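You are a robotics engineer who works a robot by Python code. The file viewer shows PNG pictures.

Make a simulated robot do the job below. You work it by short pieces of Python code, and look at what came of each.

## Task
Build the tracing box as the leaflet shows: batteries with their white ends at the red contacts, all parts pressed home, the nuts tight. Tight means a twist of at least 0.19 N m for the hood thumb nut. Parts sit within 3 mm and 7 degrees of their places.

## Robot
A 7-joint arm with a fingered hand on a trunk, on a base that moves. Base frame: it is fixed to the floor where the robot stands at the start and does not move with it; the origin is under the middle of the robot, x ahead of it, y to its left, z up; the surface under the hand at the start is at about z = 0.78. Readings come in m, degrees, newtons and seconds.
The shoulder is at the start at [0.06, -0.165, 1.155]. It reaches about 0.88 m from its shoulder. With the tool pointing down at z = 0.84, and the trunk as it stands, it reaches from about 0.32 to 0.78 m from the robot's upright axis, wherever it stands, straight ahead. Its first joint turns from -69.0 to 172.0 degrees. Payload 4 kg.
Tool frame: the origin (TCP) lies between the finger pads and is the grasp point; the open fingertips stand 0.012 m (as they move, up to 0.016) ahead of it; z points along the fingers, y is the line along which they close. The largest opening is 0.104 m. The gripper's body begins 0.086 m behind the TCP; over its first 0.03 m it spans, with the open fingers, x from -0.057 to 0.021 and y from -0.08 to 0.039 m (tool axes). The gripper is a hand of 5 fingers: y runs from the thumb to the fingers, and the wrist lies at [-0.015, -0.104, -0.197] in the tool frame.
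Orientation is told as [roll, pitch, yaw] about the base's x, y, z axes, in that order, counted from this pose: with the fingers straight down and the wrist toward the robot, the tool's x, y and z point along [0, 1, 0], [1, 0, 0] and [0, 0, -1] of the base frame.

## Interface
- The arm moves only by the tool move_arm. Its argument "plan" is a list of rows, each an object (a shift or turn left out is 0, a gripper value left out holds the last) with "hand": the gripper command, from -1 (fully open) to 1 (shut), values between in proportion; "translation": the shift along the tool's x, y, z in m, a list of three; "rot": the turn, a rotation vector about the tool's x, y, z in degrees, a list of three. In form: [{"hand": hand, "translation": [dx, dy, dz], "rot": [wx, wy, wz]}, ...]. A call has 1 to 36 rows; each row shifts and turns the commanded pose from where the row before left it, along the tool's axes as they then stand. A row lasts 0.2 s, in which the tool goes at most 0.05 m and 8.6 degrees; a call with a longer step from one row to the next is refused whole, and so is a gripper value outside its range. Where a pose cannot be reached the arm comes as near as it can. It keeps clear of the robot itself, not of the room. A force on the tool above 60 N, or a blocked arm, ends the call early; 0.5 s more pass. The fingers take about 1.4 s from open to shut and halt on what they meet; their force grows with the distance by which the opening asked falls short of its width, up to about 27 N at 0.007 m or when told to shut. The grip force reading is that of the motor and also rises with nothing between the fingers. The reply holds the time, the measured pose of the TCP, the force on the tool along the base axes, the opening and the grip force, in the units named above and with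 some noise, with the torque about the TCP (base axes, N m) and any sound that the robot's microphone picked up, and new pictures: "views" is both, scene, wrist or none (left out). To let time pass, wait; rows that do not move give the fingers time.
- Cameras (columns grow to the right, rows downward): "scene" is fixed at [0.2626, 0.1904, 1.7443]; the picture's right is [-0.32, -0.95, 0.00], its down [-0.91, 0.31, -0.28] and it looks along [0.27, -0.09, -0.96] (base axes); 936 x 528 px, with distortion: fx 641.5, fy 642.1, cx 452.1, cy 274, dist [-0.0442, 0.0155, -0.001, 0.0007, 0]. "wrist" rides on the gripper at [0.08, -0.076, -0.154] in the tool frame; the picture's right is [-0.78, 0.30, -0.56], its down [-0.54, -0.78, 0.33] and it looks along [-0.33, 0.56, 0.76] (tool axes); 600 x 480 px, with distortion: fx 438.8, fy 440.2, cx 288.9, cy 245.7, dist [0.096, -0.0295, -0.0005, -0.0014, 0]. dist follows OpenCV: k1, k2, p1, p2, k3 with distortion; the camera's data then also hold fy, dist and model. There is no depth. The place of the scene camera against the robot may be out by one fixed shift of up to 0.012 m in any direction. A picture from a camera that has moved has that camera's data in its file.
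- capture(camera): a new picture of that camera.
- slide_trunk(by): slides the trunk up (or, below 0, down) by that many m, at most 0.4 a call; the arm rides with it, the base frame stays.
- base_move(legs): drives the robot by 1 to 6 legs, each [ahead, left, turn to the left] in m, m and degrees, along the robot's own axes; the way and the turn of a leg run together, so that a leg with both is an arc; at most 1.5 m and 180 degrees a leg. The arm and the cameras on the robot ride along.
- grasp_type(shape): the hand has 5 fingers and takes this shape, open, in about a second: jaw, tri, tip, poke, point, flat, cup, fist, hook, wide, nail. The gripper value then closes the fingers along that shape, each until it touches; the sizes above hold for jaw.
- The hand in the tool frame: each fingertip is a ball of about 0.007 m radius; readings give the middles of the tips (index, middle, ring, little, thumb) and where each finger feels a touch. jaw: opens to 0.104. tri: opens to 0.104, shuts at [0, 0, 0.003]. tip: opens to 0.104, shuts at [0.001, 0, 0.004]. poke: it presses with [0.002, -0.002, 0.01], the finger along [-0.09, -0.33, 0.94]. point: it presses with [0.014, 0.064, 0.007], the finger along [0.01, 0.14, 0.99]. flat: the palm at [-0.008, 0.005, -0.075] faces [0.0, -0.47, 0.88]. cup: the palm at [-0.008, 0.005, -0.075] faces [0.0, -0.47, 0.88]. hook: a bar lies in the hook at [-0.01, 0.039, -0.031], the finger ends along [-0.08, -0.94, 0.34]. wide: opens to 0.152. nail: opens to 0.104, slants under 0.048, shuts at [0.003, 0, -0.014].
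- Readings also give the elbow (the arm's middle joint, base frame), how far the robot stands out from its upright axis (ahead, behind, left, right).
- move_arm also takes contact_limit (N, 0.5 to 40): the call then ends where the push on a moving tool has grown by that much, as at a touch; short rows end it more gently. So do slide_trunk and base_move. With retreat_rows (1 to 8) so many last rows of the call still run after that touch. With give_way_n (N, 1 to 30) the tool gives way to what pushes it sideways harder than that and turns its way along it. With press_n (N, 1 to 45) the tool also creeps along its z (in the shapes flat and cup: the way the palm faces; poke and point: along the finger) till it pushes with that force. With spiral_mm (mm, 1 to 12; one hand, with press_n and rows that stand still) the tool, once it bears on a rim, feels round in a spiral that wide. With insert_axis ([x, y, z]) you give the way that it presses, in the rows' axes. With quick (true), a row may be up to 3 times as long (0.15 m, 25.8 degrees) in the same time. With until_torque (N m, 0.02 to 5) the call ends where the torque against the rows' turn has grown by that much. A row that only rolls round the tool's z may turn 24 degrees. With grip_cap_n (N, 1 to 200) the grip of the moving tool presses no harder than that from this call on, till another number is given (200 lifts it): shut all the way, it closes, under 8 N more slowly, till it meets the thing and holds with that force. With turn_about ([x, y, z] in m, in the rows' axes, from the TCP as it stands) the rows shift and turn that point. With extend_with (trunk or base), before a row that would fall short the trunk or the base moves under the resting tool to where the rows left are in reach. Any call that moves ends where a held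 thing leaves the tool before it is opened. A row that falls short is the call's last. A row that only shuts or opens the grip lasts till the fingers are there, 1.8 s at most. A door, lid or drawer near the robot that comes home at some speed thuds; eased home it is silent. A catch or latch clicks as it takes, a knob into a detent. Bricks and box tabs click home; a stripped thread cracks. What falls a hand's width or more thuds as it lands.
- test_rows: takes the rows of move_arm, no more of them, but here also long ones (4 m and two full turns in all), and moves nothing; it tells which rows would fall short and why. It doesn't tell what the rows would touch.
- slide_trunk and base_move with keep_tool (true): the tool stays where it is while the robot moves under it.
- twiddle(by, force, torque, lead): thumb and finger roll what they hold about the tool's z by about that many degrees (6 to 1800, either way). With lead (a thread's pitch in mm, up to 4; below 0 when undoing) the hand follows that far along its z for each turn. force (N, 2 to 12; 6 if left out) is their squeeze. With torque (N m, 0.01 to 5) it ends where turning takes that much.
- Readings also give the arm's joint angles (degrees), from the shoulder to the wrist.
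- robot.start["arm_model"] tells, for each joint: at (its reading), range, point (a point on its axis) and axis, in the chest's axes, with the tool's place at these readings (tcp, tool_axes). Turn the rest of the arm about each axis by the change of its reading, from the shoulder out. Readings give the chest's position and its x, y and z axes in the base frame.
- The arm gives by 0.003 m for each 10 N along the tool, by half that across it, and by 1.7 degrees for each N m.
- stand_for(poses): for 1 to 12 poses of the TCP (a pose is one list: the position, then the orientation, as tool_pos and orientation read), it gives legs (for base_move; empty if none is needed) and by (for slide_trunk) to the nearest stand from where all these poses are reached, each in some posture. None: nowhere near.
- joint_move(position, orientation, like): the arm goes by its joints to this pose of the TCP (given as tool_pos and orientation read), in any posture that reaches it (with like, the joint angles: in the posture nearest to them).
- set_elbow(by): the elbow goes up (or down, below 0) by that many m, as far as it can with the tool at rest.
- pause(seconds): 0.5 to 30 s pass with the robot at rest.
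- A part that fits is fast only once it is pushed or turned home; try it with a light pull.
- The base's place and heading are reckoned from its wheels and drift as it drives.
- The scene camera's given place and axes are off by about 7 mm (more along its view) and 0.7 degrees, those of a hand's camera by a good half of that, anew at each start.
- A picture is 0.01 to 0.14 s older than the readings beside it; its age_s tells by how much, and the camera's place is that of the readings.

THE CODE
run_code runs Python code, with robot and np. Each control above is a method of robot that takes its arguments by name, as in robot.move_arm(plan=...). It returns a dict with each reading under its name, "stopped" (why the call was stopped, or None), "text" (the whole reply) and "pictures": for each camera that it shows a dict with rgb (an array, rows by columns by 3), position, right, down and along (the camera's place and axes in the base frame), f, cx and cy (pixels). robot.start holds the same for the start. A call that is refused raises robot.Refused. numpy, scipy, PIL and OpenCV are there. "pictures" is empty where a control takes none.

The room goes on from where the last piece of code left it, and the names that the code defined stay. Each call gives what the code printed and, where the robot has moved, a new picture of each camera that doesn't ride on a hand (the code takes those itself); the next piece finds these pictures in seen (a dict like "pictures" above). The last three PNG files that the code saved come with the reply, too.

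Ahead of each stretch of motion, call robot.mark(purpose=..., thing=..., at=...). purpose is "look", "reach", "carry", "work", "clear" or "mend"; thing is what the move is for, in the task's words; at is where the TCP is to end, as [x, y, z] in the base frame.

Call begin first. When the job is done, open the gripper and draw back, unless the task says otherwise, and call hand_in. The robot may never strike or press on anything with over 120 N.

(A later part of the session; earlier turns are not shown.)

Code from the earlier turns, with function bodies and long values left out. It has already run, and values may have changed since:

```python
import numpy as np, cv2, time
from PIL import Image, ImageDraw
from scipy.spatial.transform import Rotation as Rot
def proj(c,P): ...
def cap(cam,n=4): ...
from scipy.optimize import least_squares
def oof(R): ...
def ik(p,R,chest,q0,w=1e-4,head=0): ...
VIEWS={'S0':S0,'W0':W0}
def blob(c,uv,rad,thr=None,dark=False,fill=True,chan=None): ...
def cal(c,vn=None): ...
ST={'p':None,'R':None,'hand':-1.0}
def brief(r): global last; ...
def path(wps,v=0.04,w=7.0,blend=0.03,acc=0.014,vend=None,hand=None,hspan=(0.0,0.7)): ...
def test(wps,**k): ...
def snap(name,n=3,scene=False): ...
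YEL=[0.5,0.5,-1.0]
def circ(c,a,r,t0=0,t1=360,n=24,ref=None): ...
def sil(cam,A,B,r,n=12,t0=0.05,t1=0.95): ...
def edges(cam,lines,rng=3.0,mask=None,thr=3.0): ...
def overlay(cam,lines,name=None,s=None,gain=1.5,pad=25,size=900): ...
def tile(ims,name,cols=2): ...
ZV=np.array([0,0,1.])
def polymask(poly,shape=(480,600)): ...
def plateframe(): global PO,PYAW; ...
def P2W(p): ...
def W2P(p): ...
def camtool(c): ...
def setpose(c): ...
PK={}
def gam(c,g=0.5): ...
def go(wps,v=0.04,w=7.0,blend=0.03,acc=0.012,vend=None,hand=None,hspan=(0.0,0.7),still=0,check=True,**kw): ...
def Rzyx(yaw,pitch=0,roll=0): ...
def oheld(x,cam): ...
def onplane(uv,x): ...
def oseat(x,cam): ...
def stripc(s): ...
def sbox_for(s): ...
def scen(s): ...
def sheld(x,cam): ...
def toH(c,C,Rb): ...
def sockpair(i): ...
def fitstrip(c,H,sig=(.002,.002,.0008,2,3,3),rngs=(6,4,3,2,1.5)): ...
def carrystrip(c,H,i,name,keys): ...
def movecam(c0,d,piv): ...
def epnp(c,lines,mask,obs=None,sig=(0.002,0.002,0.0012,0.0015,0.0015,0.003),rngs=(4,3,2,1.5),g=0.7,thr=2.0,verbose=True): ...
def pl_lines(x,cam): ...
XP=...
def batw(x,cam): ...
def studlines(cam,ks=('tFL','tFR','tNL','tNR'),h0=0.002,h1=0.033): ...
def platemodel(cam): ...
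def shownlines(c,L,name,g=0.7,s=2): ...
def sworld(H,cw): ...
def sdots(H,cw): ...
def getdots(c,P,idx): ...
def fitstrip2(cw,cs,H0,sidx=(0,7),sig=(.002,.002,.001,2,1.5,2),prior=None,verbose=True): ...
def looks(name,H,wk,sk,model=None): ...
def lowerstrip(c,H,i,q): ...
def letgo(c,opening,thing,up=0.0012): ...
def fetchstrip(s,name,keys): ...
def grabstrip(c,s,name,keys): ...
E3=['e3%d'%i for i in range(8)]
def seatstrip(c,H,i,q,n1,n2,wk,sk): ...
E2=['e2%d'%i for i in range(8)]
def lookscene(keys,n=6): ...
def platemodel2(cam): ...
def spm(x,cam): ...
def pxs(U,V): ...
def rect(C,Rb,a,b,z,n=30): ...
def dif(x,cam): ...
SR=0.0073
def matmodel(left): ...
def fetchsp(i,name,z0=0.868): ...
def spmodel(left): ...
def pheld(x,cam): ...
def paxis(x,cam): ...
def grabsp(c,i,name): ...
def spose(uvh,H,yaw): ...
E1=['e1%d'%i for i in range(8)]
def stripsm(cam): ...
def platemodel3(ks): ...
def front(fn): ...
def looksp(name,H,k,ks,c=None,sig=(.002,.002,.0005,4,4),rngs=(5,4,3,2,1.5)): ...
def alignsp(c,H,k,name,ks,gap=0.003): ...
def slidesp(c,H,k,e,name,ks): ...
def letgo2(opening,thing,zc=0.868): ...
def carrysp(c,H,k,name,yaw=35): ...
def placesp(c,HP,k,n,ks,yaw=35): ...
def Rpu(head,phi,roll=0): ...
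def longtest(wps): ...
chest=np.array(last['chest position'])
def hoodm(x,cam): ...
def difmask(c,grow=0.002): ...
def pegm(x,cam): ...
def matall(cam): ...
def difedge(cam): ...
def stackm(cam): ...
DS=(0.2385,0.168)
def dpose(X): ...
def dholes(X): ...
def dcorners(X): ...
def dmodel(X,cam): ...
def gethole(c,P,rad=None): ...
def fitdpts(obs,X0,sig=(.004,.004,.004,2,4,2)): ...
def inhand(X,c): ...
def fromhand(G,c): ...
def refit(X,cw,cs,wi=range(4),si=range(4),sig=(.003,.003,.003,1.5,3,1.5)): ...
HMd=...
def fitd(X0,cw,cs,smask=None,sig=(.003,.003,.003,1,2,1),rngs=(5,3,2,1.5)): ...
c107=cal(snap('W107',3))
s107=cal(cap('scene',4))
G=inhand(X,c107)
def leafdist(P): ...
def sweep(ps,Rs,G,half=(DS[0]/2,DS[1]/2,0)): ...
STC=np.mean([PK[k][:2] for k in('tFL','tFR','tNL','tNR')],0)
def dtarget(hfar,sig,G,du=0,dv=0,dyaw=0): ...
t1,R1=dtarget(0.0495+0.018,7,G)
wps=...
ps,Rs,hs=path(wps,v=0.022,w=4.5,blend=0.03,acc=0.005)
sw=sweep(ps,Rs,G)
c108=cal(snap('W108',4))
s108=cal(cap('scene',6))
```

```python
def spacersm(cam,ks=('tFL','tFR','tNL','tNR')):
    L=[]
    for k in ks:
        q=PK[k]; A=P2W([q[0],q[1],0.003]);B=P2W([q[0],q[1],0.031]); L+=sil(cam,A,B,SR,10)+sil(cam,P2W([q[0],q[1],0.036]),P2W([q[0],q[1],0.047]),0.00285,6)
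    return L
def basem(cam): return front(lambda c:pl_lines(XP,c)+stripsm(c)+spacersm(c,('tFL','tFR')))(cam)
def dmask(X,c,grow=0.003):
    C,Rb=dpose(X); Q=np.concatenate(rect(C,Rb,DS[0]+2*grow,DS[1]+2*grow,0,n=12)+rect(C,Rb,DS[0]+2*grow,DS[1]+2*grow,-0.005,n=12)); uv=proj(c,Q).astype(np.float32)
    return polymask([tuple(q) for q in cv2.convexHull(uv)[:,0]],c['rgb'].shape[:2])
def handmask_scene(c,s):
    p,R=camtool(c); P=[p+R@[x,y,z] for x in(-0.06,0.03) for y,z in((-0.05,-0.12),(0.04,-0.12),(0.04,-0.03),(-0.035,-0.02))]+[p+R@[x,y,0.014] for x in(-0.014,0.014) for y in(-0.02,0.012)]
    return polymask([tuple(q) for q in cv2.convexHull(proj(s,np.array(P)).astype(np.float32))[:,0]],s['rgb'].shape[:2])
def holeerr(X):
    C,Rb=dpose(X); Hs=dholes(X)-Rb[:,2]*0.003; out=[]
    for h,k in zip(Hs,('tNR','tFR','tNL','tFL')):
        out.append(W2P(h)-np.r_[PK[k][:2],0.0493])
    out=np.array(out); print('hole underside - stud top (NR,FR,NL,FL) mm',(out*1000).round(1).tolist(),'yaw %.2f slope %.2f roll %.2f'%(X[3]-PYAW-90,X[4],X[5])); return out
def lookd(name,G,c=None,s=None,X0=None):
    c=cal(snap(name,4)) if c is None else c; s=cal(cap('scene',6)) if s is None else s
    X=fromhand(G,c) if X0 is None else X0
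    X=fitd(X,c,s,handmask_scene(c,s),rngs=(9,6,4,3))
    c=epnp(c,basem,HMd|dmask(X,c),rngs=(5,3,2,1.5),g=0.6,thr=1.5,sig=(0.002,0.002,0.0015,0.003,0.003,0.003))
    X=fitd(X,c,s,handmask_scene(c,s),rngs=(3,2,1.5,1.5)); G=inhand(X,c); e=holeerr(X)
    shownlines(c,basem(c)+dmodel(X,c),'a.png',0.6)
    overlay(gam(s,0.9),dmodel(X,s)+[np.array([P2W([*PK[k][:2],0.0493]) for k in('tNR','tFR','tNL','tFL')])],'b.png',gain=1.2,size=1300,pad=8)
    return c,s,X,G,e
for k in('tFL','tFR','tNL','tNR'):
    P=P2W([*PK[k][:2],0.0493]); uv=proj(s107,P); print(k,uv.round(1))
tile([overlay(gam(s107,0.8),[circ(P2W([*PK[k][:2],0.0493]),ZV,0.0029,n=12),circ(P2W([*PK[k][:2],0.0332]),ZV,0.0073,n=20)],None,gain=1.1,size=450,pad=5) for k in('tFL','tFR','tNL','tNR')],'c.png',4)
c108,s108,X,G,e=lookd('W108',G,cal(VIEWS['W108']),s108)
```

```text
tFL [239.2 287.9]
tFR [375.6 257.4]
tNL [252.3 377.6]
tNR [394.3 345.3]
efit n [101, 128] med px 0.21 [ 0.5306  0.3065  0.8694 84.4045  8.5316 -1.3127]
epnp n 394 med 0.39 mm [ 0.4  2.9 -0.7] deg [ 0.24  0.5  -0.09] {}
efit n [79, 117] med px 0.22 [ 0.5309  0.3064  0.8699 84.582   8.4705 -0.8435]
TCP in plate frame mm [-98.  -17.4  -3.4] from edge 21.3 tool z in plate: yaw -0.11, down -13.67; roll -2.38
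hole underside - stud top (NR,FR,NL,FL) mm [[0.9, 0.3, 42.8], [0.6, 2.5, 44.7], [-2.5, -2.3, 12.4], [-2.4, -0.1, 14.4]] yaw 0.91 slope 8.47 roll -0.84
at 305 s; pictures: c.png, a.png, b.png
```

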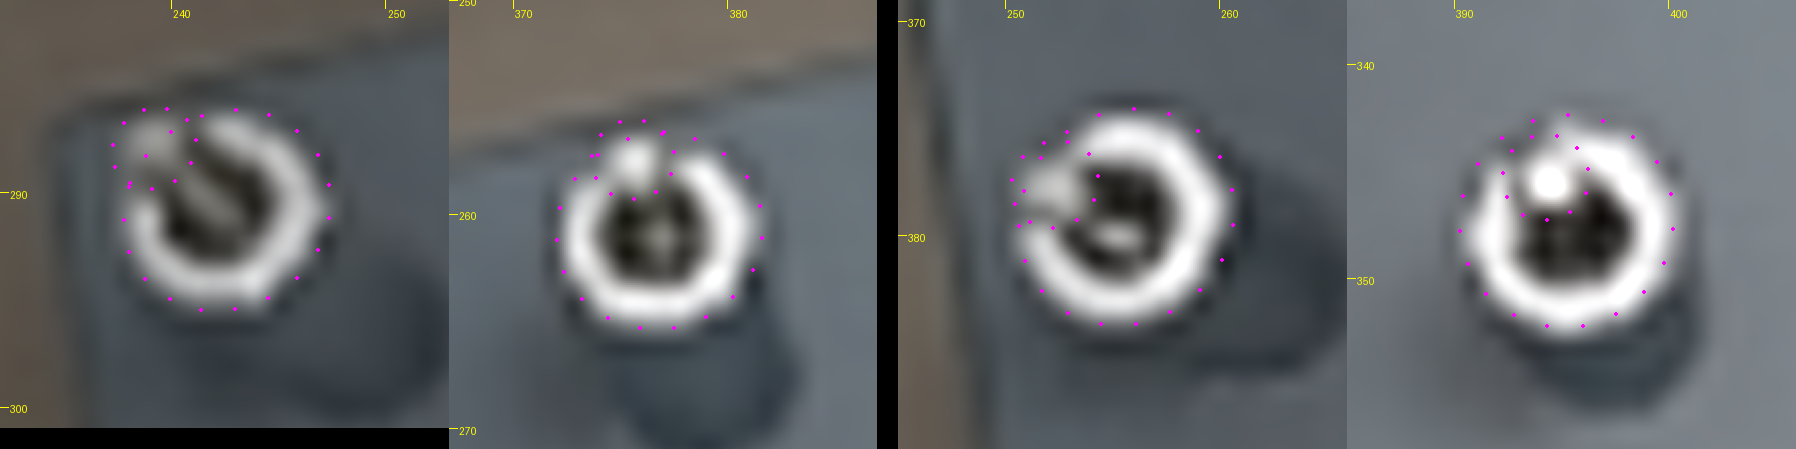

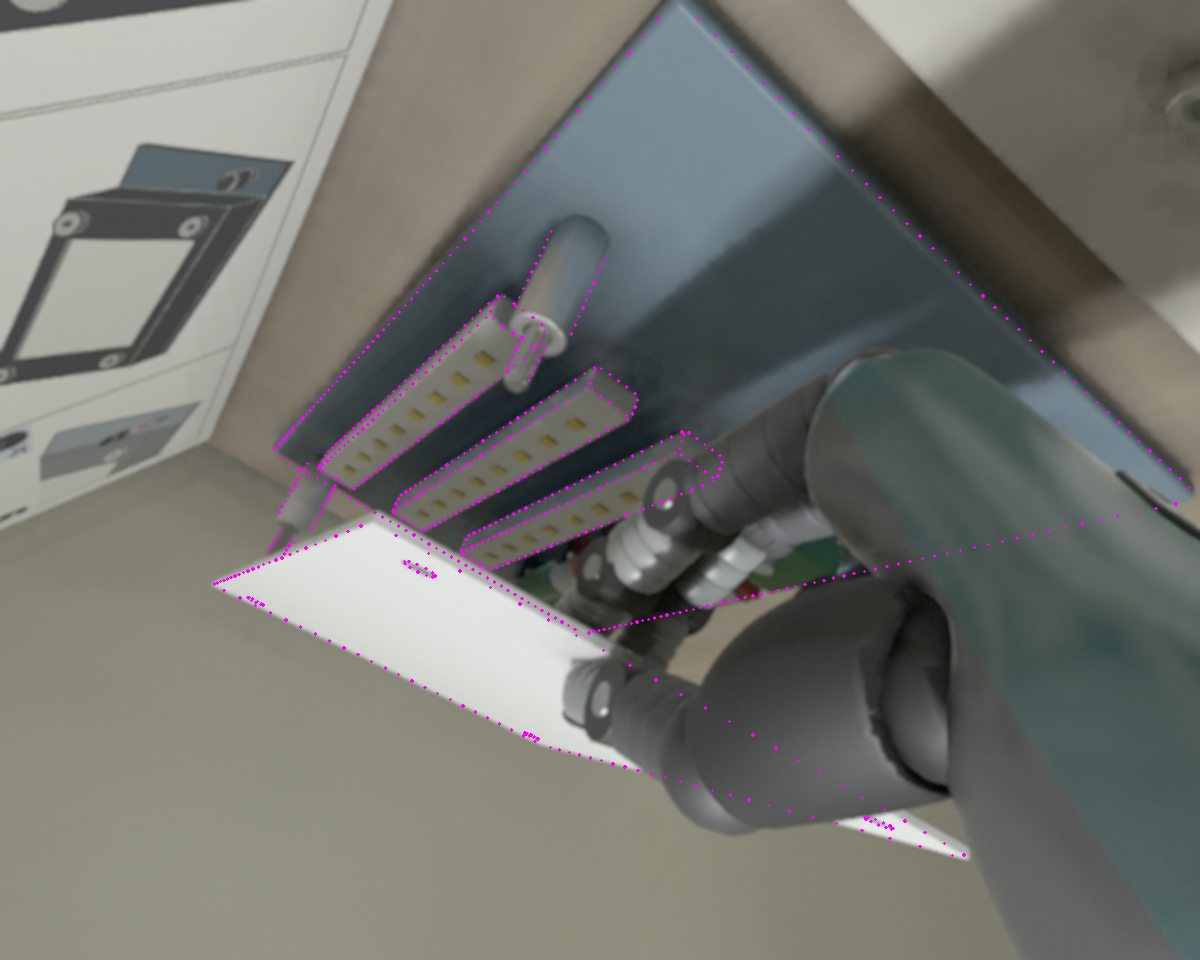

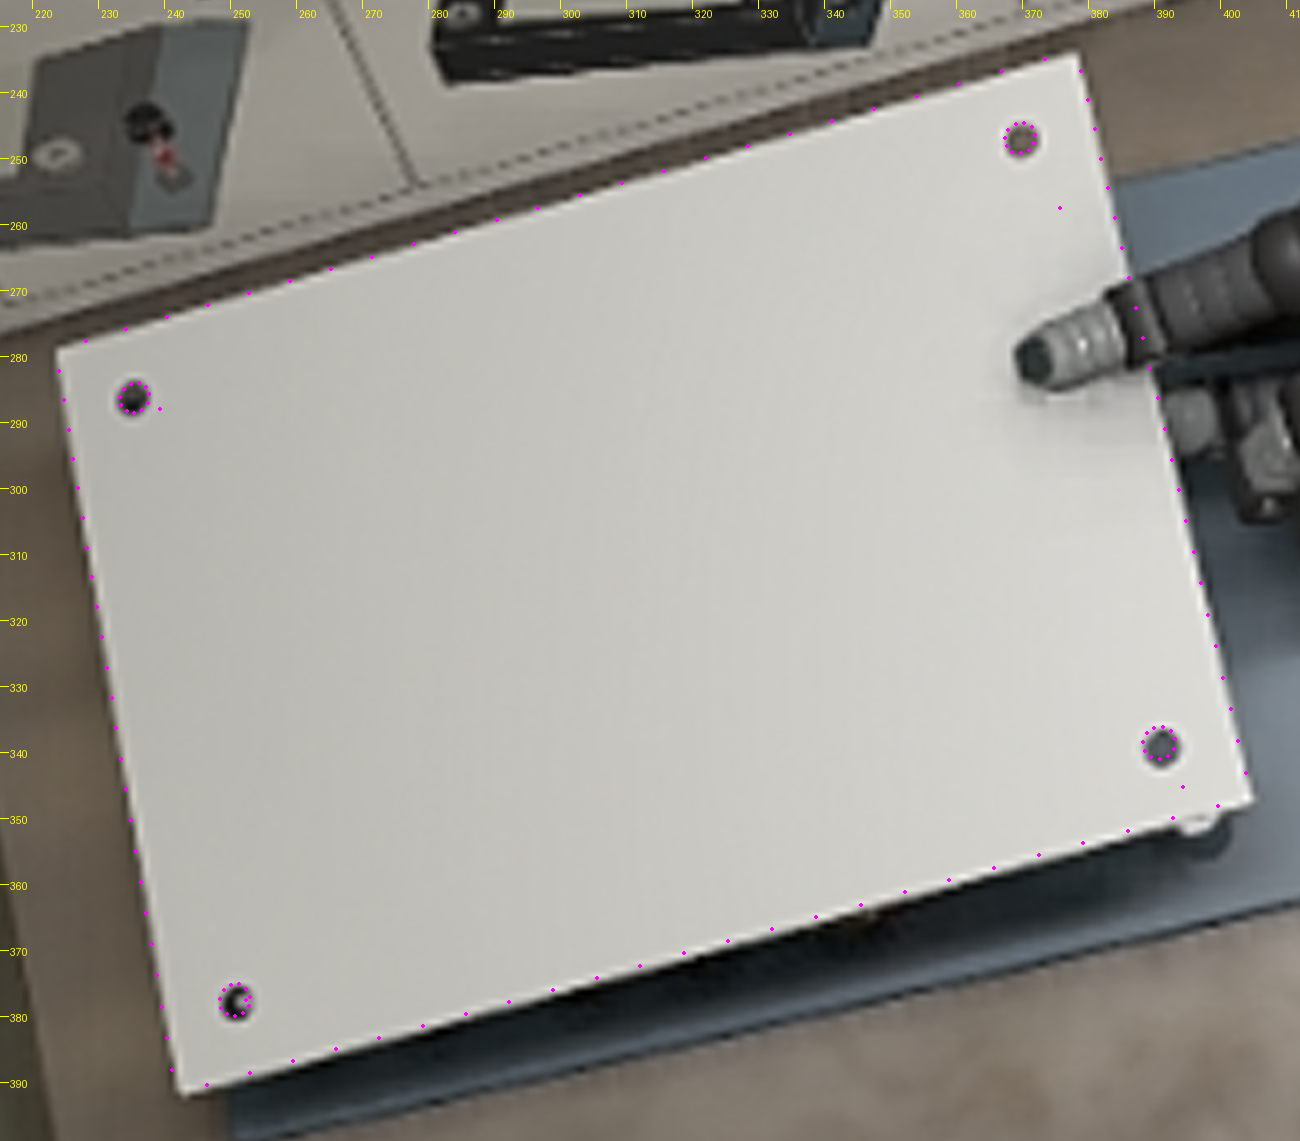

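```python
def basem(cam): return front(lambda c:stripsm(c)+spacersm(c,('tFL','tFR'))+[circ(P2W([*PK['tFR'][:2],0.0332]),ZV,SR,n=16)])(cam)
def leddots(c,mask):
    o={}
    for k in E1+E2+E3:
        P=P2W(PK[k]); uv=proj(c,P)
        if not(8<uv[0]<592 and 8<uv[1]<472): continue
        if mask[int(uv[1])-5:int(uv[1])+6,int(uv[0])-6:int(uv[0])+7].any(): continue
        rad=0.0042*c['f']/np.linalg.norm(P-c['position']); n=blob(c,uv,rad*1.1,chan=YEL); n=blob(c,n,rad,chan=YEL) if n is not None else None
        if n is not None and np.hypot(*(np.array(n)-uv))<rad*0.7: o[k]=np.array(n)
    return o
def fitd2(X0,cw,cs,si=range(4),rngs=(3,2,1.5),sig=(.003,.003,.003,1,2,1),ww=0.5):
    sig=np.array(sig); X0=np.array(X0,float); z=np.zeros(6); sm=handmask_scene(cw,cs)
    hs={i:gethole(cs,dholes(X0)[i],4.5) for i in si}; hs={i:u for i,u in hs.items() if u is not None}
    for rg in rngs:
        X=X0+z*sig; Ew=edges(cw,dmodel(X,cw)[:4],rg,HMd,4); Es=edges(cs,dmodel(X,cs)[:4],rg*0.6,sm,4)
        def f(z):
            X=X0+z*sig[:6]; L=dmodel(X,cw)[:4]; Lw=[proj(cw,l) for l in L]; Ls=[proj(cs,l) for l in L]
            rw=np.array([(Lw[li][j]-q)@n*w for li,j,q,n,w in Ew])*ww/0.7; rs=np.array([(Ls[li][j]-q)@n*w for li,j,q,n,w in Es])/0.4
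            Hs=dholes(X)-dpose(X)[1][:,2]*0.0003; rh=np.ravel([(proj(cs,Hs[i])-u)/0.1 for i,u in hs.items()])
            r=np.r_[rw,rs,rh]; f.d=(np.median(np.abs(rw))*0.7/ww,np.median(np.abs(rs))*0.4,(rh*0.1).round(2))
            return np.r_[np.sign(r)*np.sqrt(np.log1p(r*r)),z]
        z=least_squares(f,z).x
    f(z); print('fit w %.2f s %.2f holes'%f.d[:2],f.d[2]); return X0+z*sig
def lookd(name,G,c=None,s=None,X0=None,si=range(4)):
    c=cal(snap(name,4)) if c is None else c; s=cal(cap('scene',6)) if s is None else s
    X=fromhand(G,c) if X0 is None else X0
    X=fitd(X,c,s,handmask_scene(c,s),rngs=(9,6,4,3)); m=HMd|dmask(X,c)
    c=epnp(c,basem,m,leddots(c,m),rngs=(3,2,1.5),g=0.6,thr=1.5,sig=(0.002,0.002,0.0015,0.002,0.002,0.002),verbose=False)
    print('tool',camtool(c)[0].round(4),'reading',last['tool_pos'])
    X=fitd2(X,c,s,si); G=inhand(X,c); e=holeerr(X)
    shownlines(c,basem(c)+dmodel(X,c),'a.png',0.6)
    overlay(gam(s,0.9),dmodel(X,s)+[np.array([P2W([*PK[k][:2],0.0493]) for k in('tNR','tFR','tNL','tFL')])],'b.png',gain=1.2,size=1300,pad=8)
    return c,s,X,G,e
c108,s108,X,G,e=lookd('W108',G,cal(VIEWS['W108']),s108,X,si=(0,1,3))
```

```text
efit n [101, 128] med px 0.20 [ 0.5306  0.3065  0.8694 84.4136  8.5296 -1.3075]
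tool [0.5393 0.2057 0.8827] reading [0.5401, 0.2041, 0.8821]
fit w 0.38 s 0.10 holes [-0.05 -0.03  0.02  0.13  0.25  0.01]
TCP in plate frame mm [-100.2  -18.5   -1.6] from edge 19.0 tool z in plate: yaw 0.09, down -13.23; roll -2.70
hole underside - stud top (NR,FR,NL,FL) mm [[0.3, 0.2, 40.9], [-0.1, 2.4, 44.8], [-2.7, -2.3, 11.3], [-2.7, -0.1, 15.2]] yaw 0.80 slope 8.25 roll -1.68
at 305 s; pictures: a.png, b.png
```

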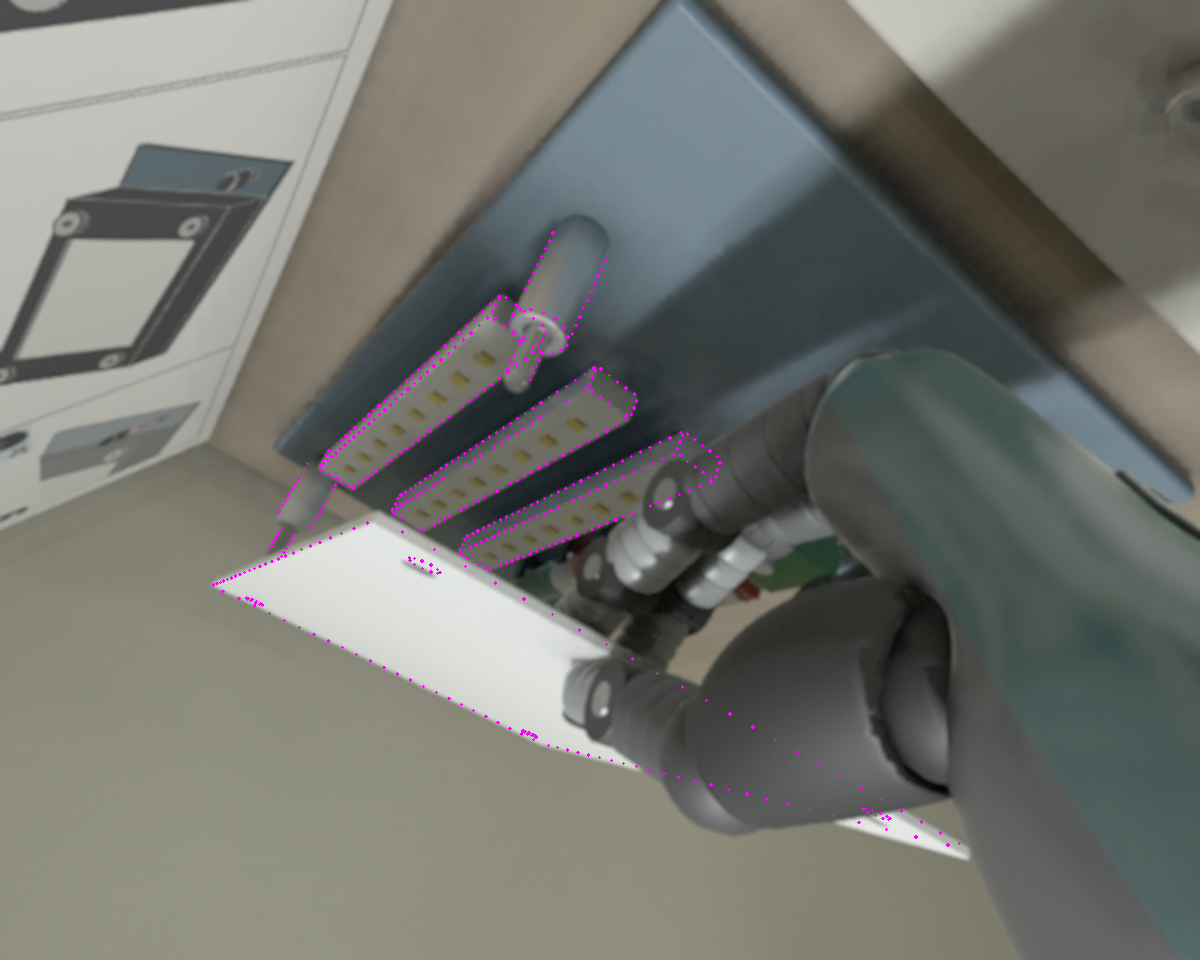

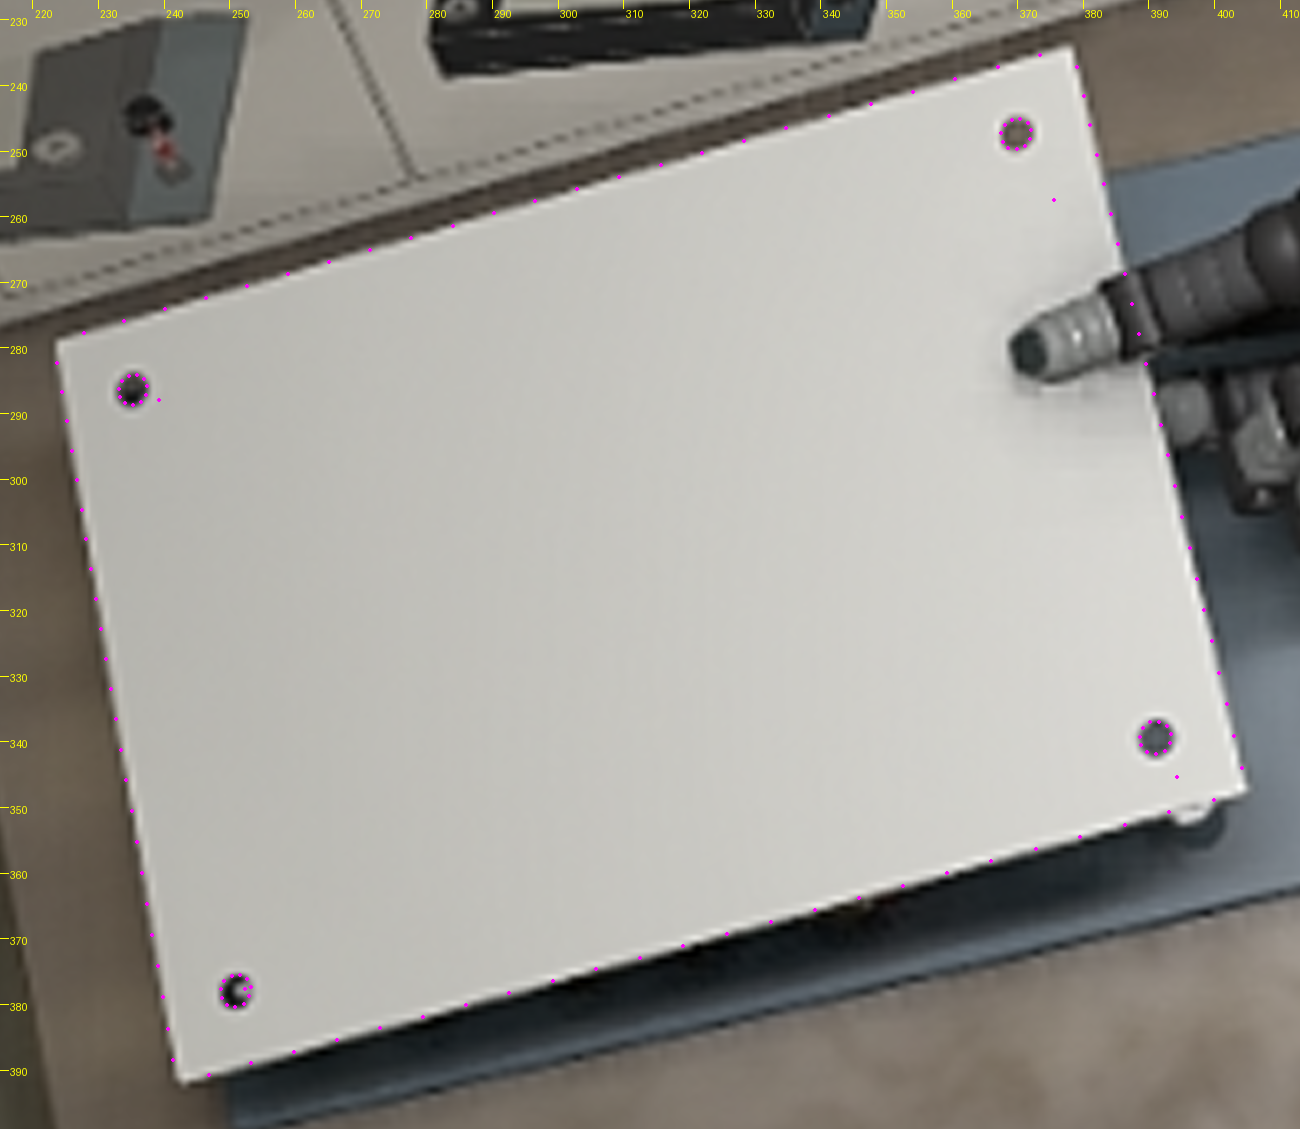

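```python
import inspect
import dis
from PIL import Image
Image.fromarray(np.clip(gam(c108,0.7)['rgb'],0,255).astype(np.uint8)).resize((1200,960)).save('a.png')
Image.fromarray(np.clip(s108['rgb'],0,255).astype(np.uint8)).resize((1404,792)).save('b.png')
```

```text
at 305 s; pictures: a.png, b.png
```

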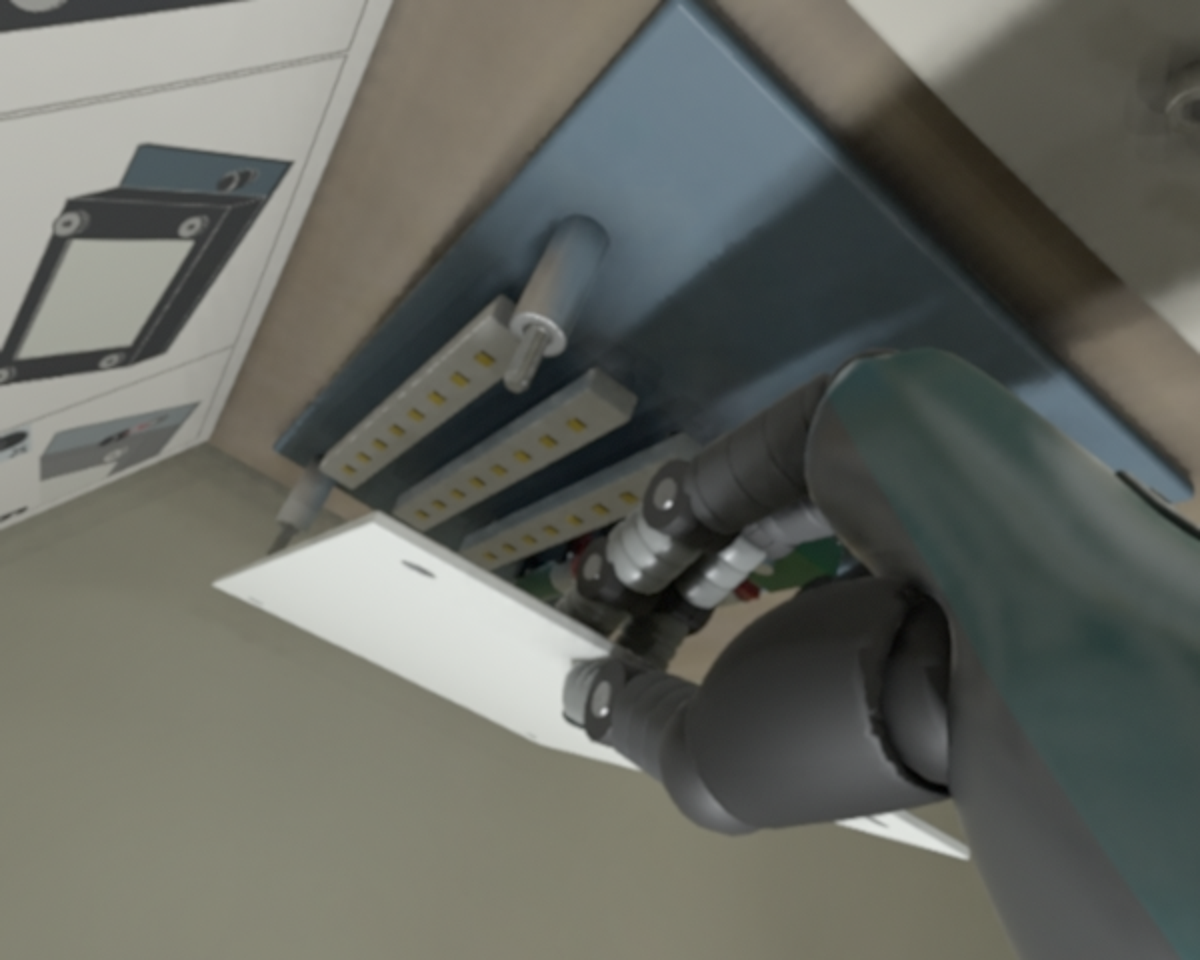

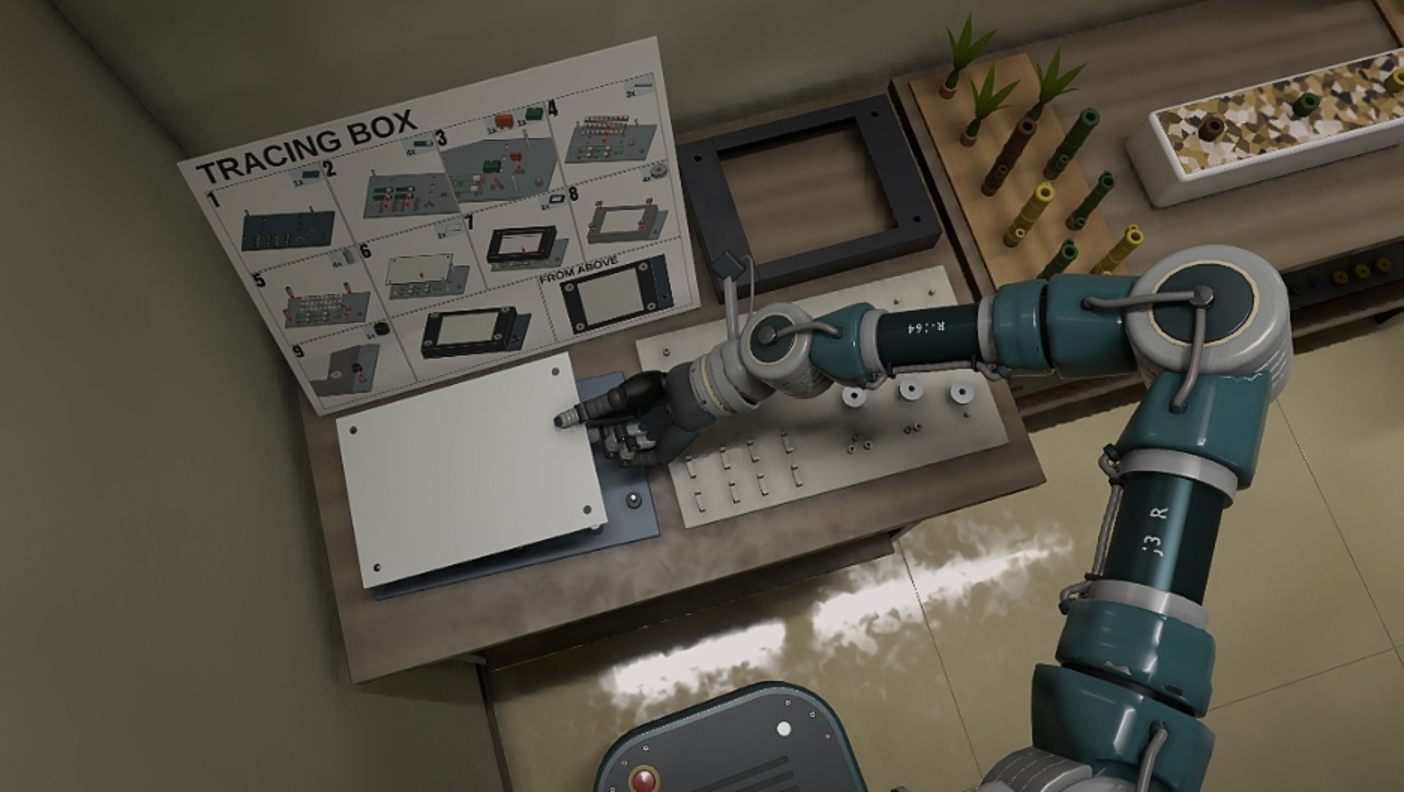

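```python
setpose(c108)
X=fitd2(X,c108,s108); G=inhand(X,c108); e=holeerr(X)
p1,R1=dtarget(0.0493+0.005,8.0,G); print(p1.round(4),oof(R1).round(1),(p1-ST['p']).round(4), np.degrees(Rot.from_matrix(ST['R'].T@R1).as_rotvec()).round(2))
robot.mark(purpose='carry',thing='diffuser plate',at=[float(v) for v in p1])
r=go([(p1,R1)],v=0.005,w=1.0,still=2,contact_limit=3)
c109,s109,X,G,e=lookd('W109',G)
```

```text
tool in map [0.5393 0.2057 0.8827] [-167.31   84.9    97.69]  reading-map mm [ 0.8 -1.6 -0.6]
fit w 0.41 s 0.13 holes [-0.06 -0.03  0.01  0.15  0.48 -0.21  0.23  0.03]
TCP in plate frame mm [-100.3  -18.5   -1.6] from edge 19.0 tool z in plate: yaw 0.09, down -13.23; roll -2.71
hole underside - stud top (NR,FR,NL,FL) mm [[0.3, 0.2, 40.8], [-0.1, 2.4, 44.8], [-2.8, -2.3, 11.3], [-2.7, -0.1, 15.3]] yaw 0.80 slope 8.25 roll -1.69
[0.5393 0.2062 0.873 ] [-151.9   84.1  112. ] [ 0.0001  0.0005 -0.0097] [0.3  1.18 1.57]
time_s: 306.2 | tool_pos: [0.5377, 0.2041, 0.8728] | orientation: [-153.3, 83.8, 110.6] | wrist_force: [0.0, -0.1, -1.3] | mean force: [0.38, 0.07, -1.5] | torque: [-0.14, 0.0, -0.01] | opening: 0.0 | gripper_force: 27.0 | fingertips: [[0.0086, 0.0055, 0.0031], [-0.0096, 0.006, 0.0026], [-0.0248, -0.005, -0.0649], [-0.0371, -0.0049, -0.0713], [-0.0008, -0.0072, 0.0018]] | touch: [[0.0086, 0.0013, 0.0032], [-0.0089, 0.0018, 0.006], -, -, [-0.0001, -0.0028, 0.0011]] | joint angles: [93.2, 43.9, -126.3, 105.6, -8.3, 18.7, -98.3] | elbow: [0.3698, -0.2256, 1.135] | joints allow a turn about the tool's z of: [360.0, -220.0]
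   err mm [-1.6 -2.1 -0.2] deg [ 0.3  -0.04  0.01]
mount [ 0.0817 -0.0756 -0.1537] [0.07 0.07 0.02]
efit n [97, 130] med px 0.33 [ 0.5323  0.3072  0.861  83.5668  7.8518  0.4281]
tool [0.5385 0.206  0.8729] reading [0.5377, 0.2041, 0.8728]
fit w 0.39 s 0.11 holes [-0.04  0.01 -0.01  0.27  0.23 -0.02  0.28  0.1 ]
TCP in plate frame mm [-100.1  -18.3   -1.6] from edge 19.2 tool z in plate: yaw 0.30, down -12.99; roll -2.71
hole underside - stud top (NR,FR,NL,FL) mm [[-0.5, 2.1, 33.6], [-0.8, 1.5, 33.6], [-0.1, -0.0, 6.7], [0.0, -0.7, 6.7]] yaw -0.16 slope 7.50 roll 0.01
at 306 s; pictures: scene, a.png, b.png
```

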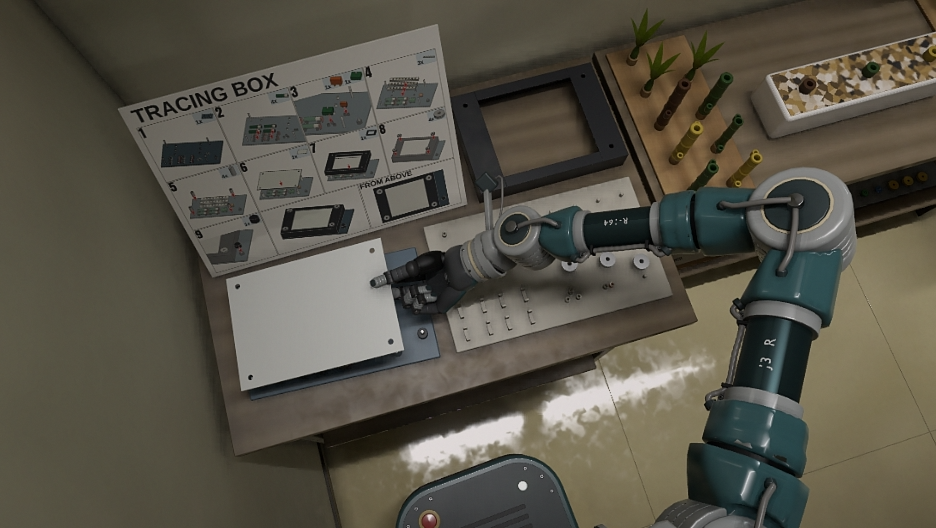

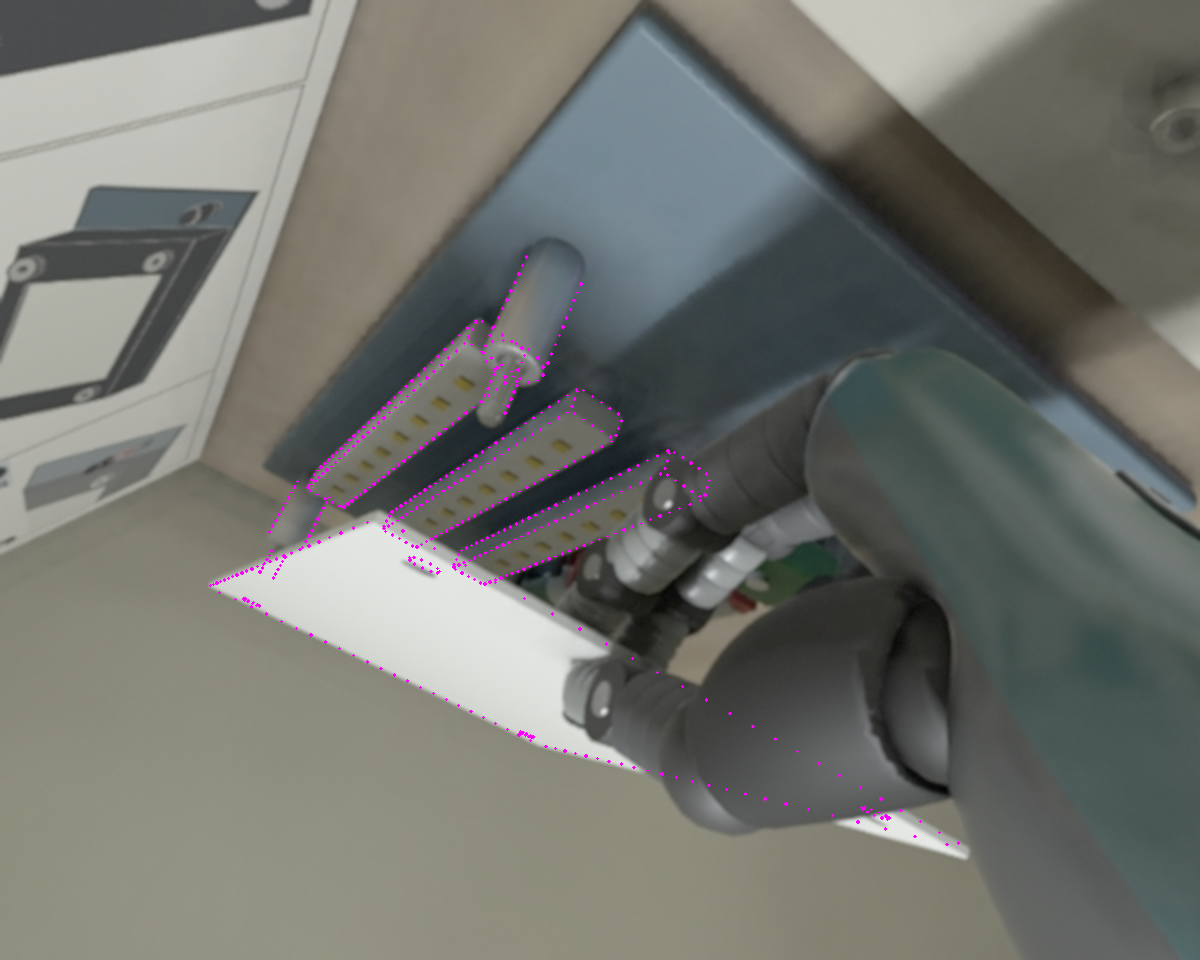

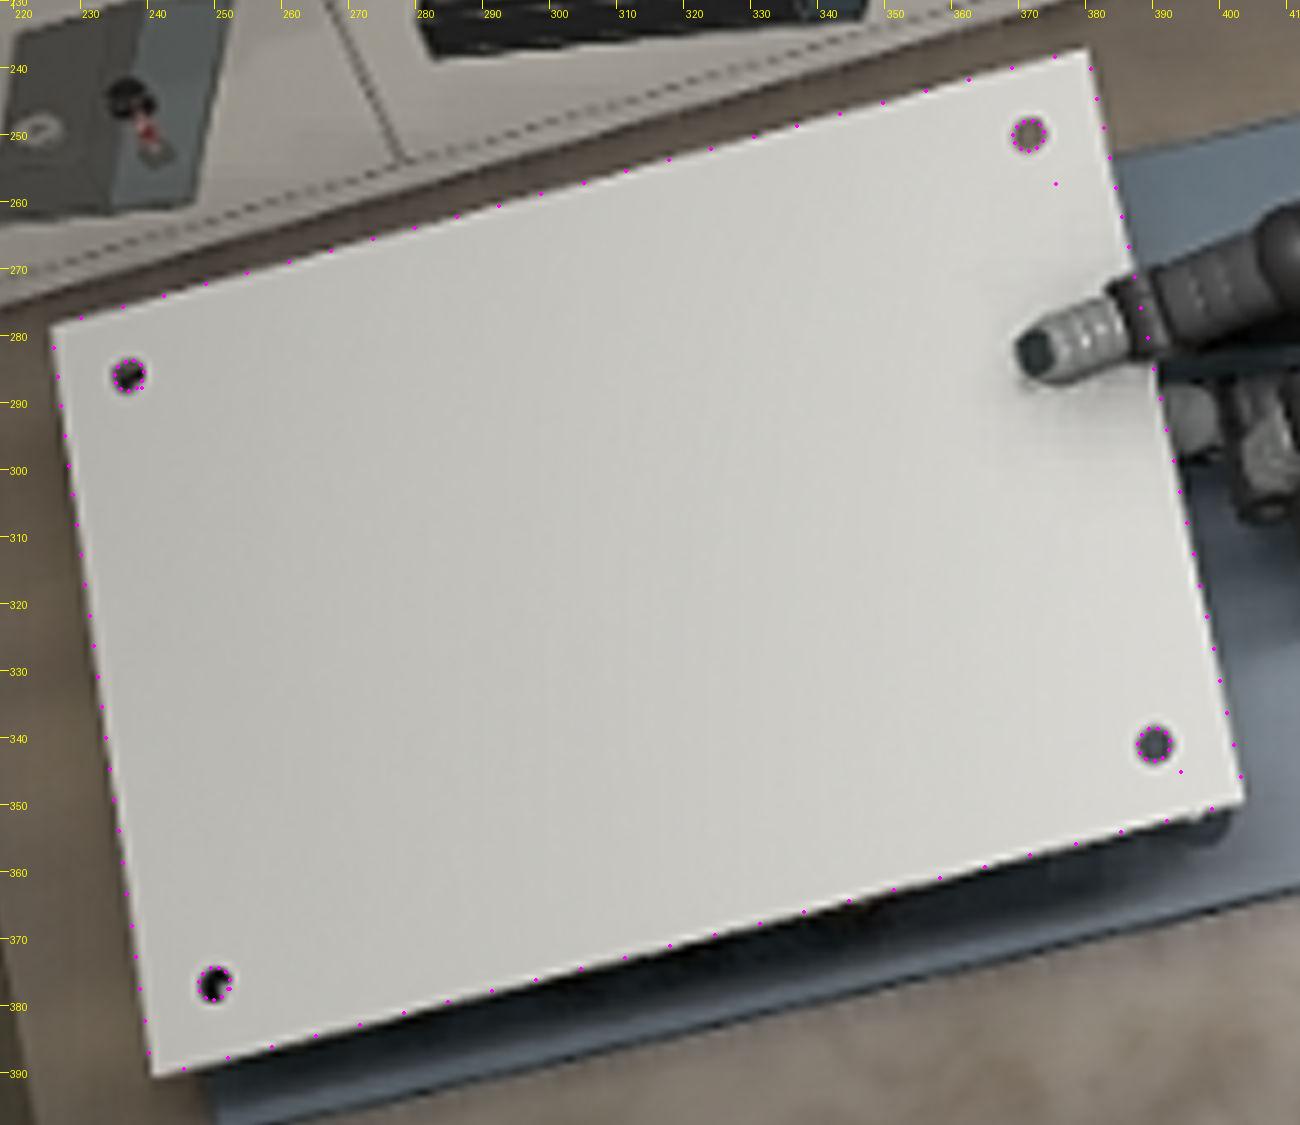

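```python
pm,Rm=camtool(c109); dp=ST['p']-pm; dR=ST['R']@Rm.T; print(dp.round(4),np.degrees(Rot.from_matrix(dR).as_rotvec()).round(2))
setpose(c109)
wp=[dtarget(0.0505,7.8,G),dtarget(0.046,8.6,G),dtarget(0.042,9.6,G)]
for p,R in wp: print(p.round(4),(p-ST['p']).round(4))
robot.mark(purpose='carry',thing='diffuser plate',at=[float(v) for v in wp[-1][0]])
r=go(wp,v=0.002,w=0.5,blend=0.001,still=2,contact_limit=3)
c110,s110,X,G2,e=lookd('W110',G)
```

```text
[0.0009 0.0002 0.0001] [-0.27  0.   -0.05]
tool in map [0.5385 0.206  0.8729] [-152.9    83.82  111.04]  reading-map mm [-0.8 -1.9 -0.1]
[0.5391 0.2063 0.8685] [ 0.0007  0.0003 -0.0044]
[0.5392 0.2067 0.8668] [ 0.0007  0.0007 -0.0061]
[0.5392 0.2073 0.8663] [ 0.0008  0.0013 -0.0066]
time_s: 308.0 | tool_pos: [0.5407, 0.208, 0.8664] | orientation: [-140.0, 85.6, 124.0] | wrist_force: [0.1, 0.2, -1.4] | mean force: [0.07, -0.07, -0.9] | torque: [-0.08, 0.01, 0.01] | opening: 0.0 | gripper_force: 26.5 | fingertips: [[0.0086, 0.0055, 0.0031], [-0.0096, 0.006, 0.0026], [-0.0248, -0.005, -0.0649], [-0.0371, -0.0049, -0.0713], [-0.0008, -0.0072, 0.0018]] | touch: [[0.0085, 0.001, 0.0039], [-0.0092, 0.0023, 0.004], -, -, [-0.0002, -0.0028, 0.0011]] | joint angles: [94.9, 42.0, -128.4, 105.2, -8.9, 17.8, -96.3] | elbow: [0.3748, -0.2156, 1.1465] | joints allow a turn about the tool's z of: [360.0, -220.0]
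   err mm [1.5 0.7 0.1] deg [-0.02  0.01 -0.05]
mount [ 0.0798 -0.0758 -0.1543] [ 0.13 -0.12  0.13]
efit n [92, 129] med px 0.31 [ 0.5338  0.3098  0.8544 83.4829  7.5292  0.2465]
tool [0.5404 0.2086 0.8666] reading [0.5407, 0.208, 0.8664]
fit w 0.43 s 0.12 holes [-0.07 -0.09  0.08  0.25  0.12 -0.03  0.2   0.07]
TCP in plate frame mm [-100.4  -18.3   -1.6] from edge 18.9 tool z in plate: yaw 0.17, down -10.86; roll -2.87
hole underside - stud top (NR,FR,NL,FL) mm [[1.2, 5.1, 27.1], [0.8, 4.6, 27.3], [1.3, 2.9, 0.1], [1.4, 2.5, 0.3]] yaw -0.08 slope 7.52 roll -0.06
at 308 s; pictures: scene, a.png, b.png
```

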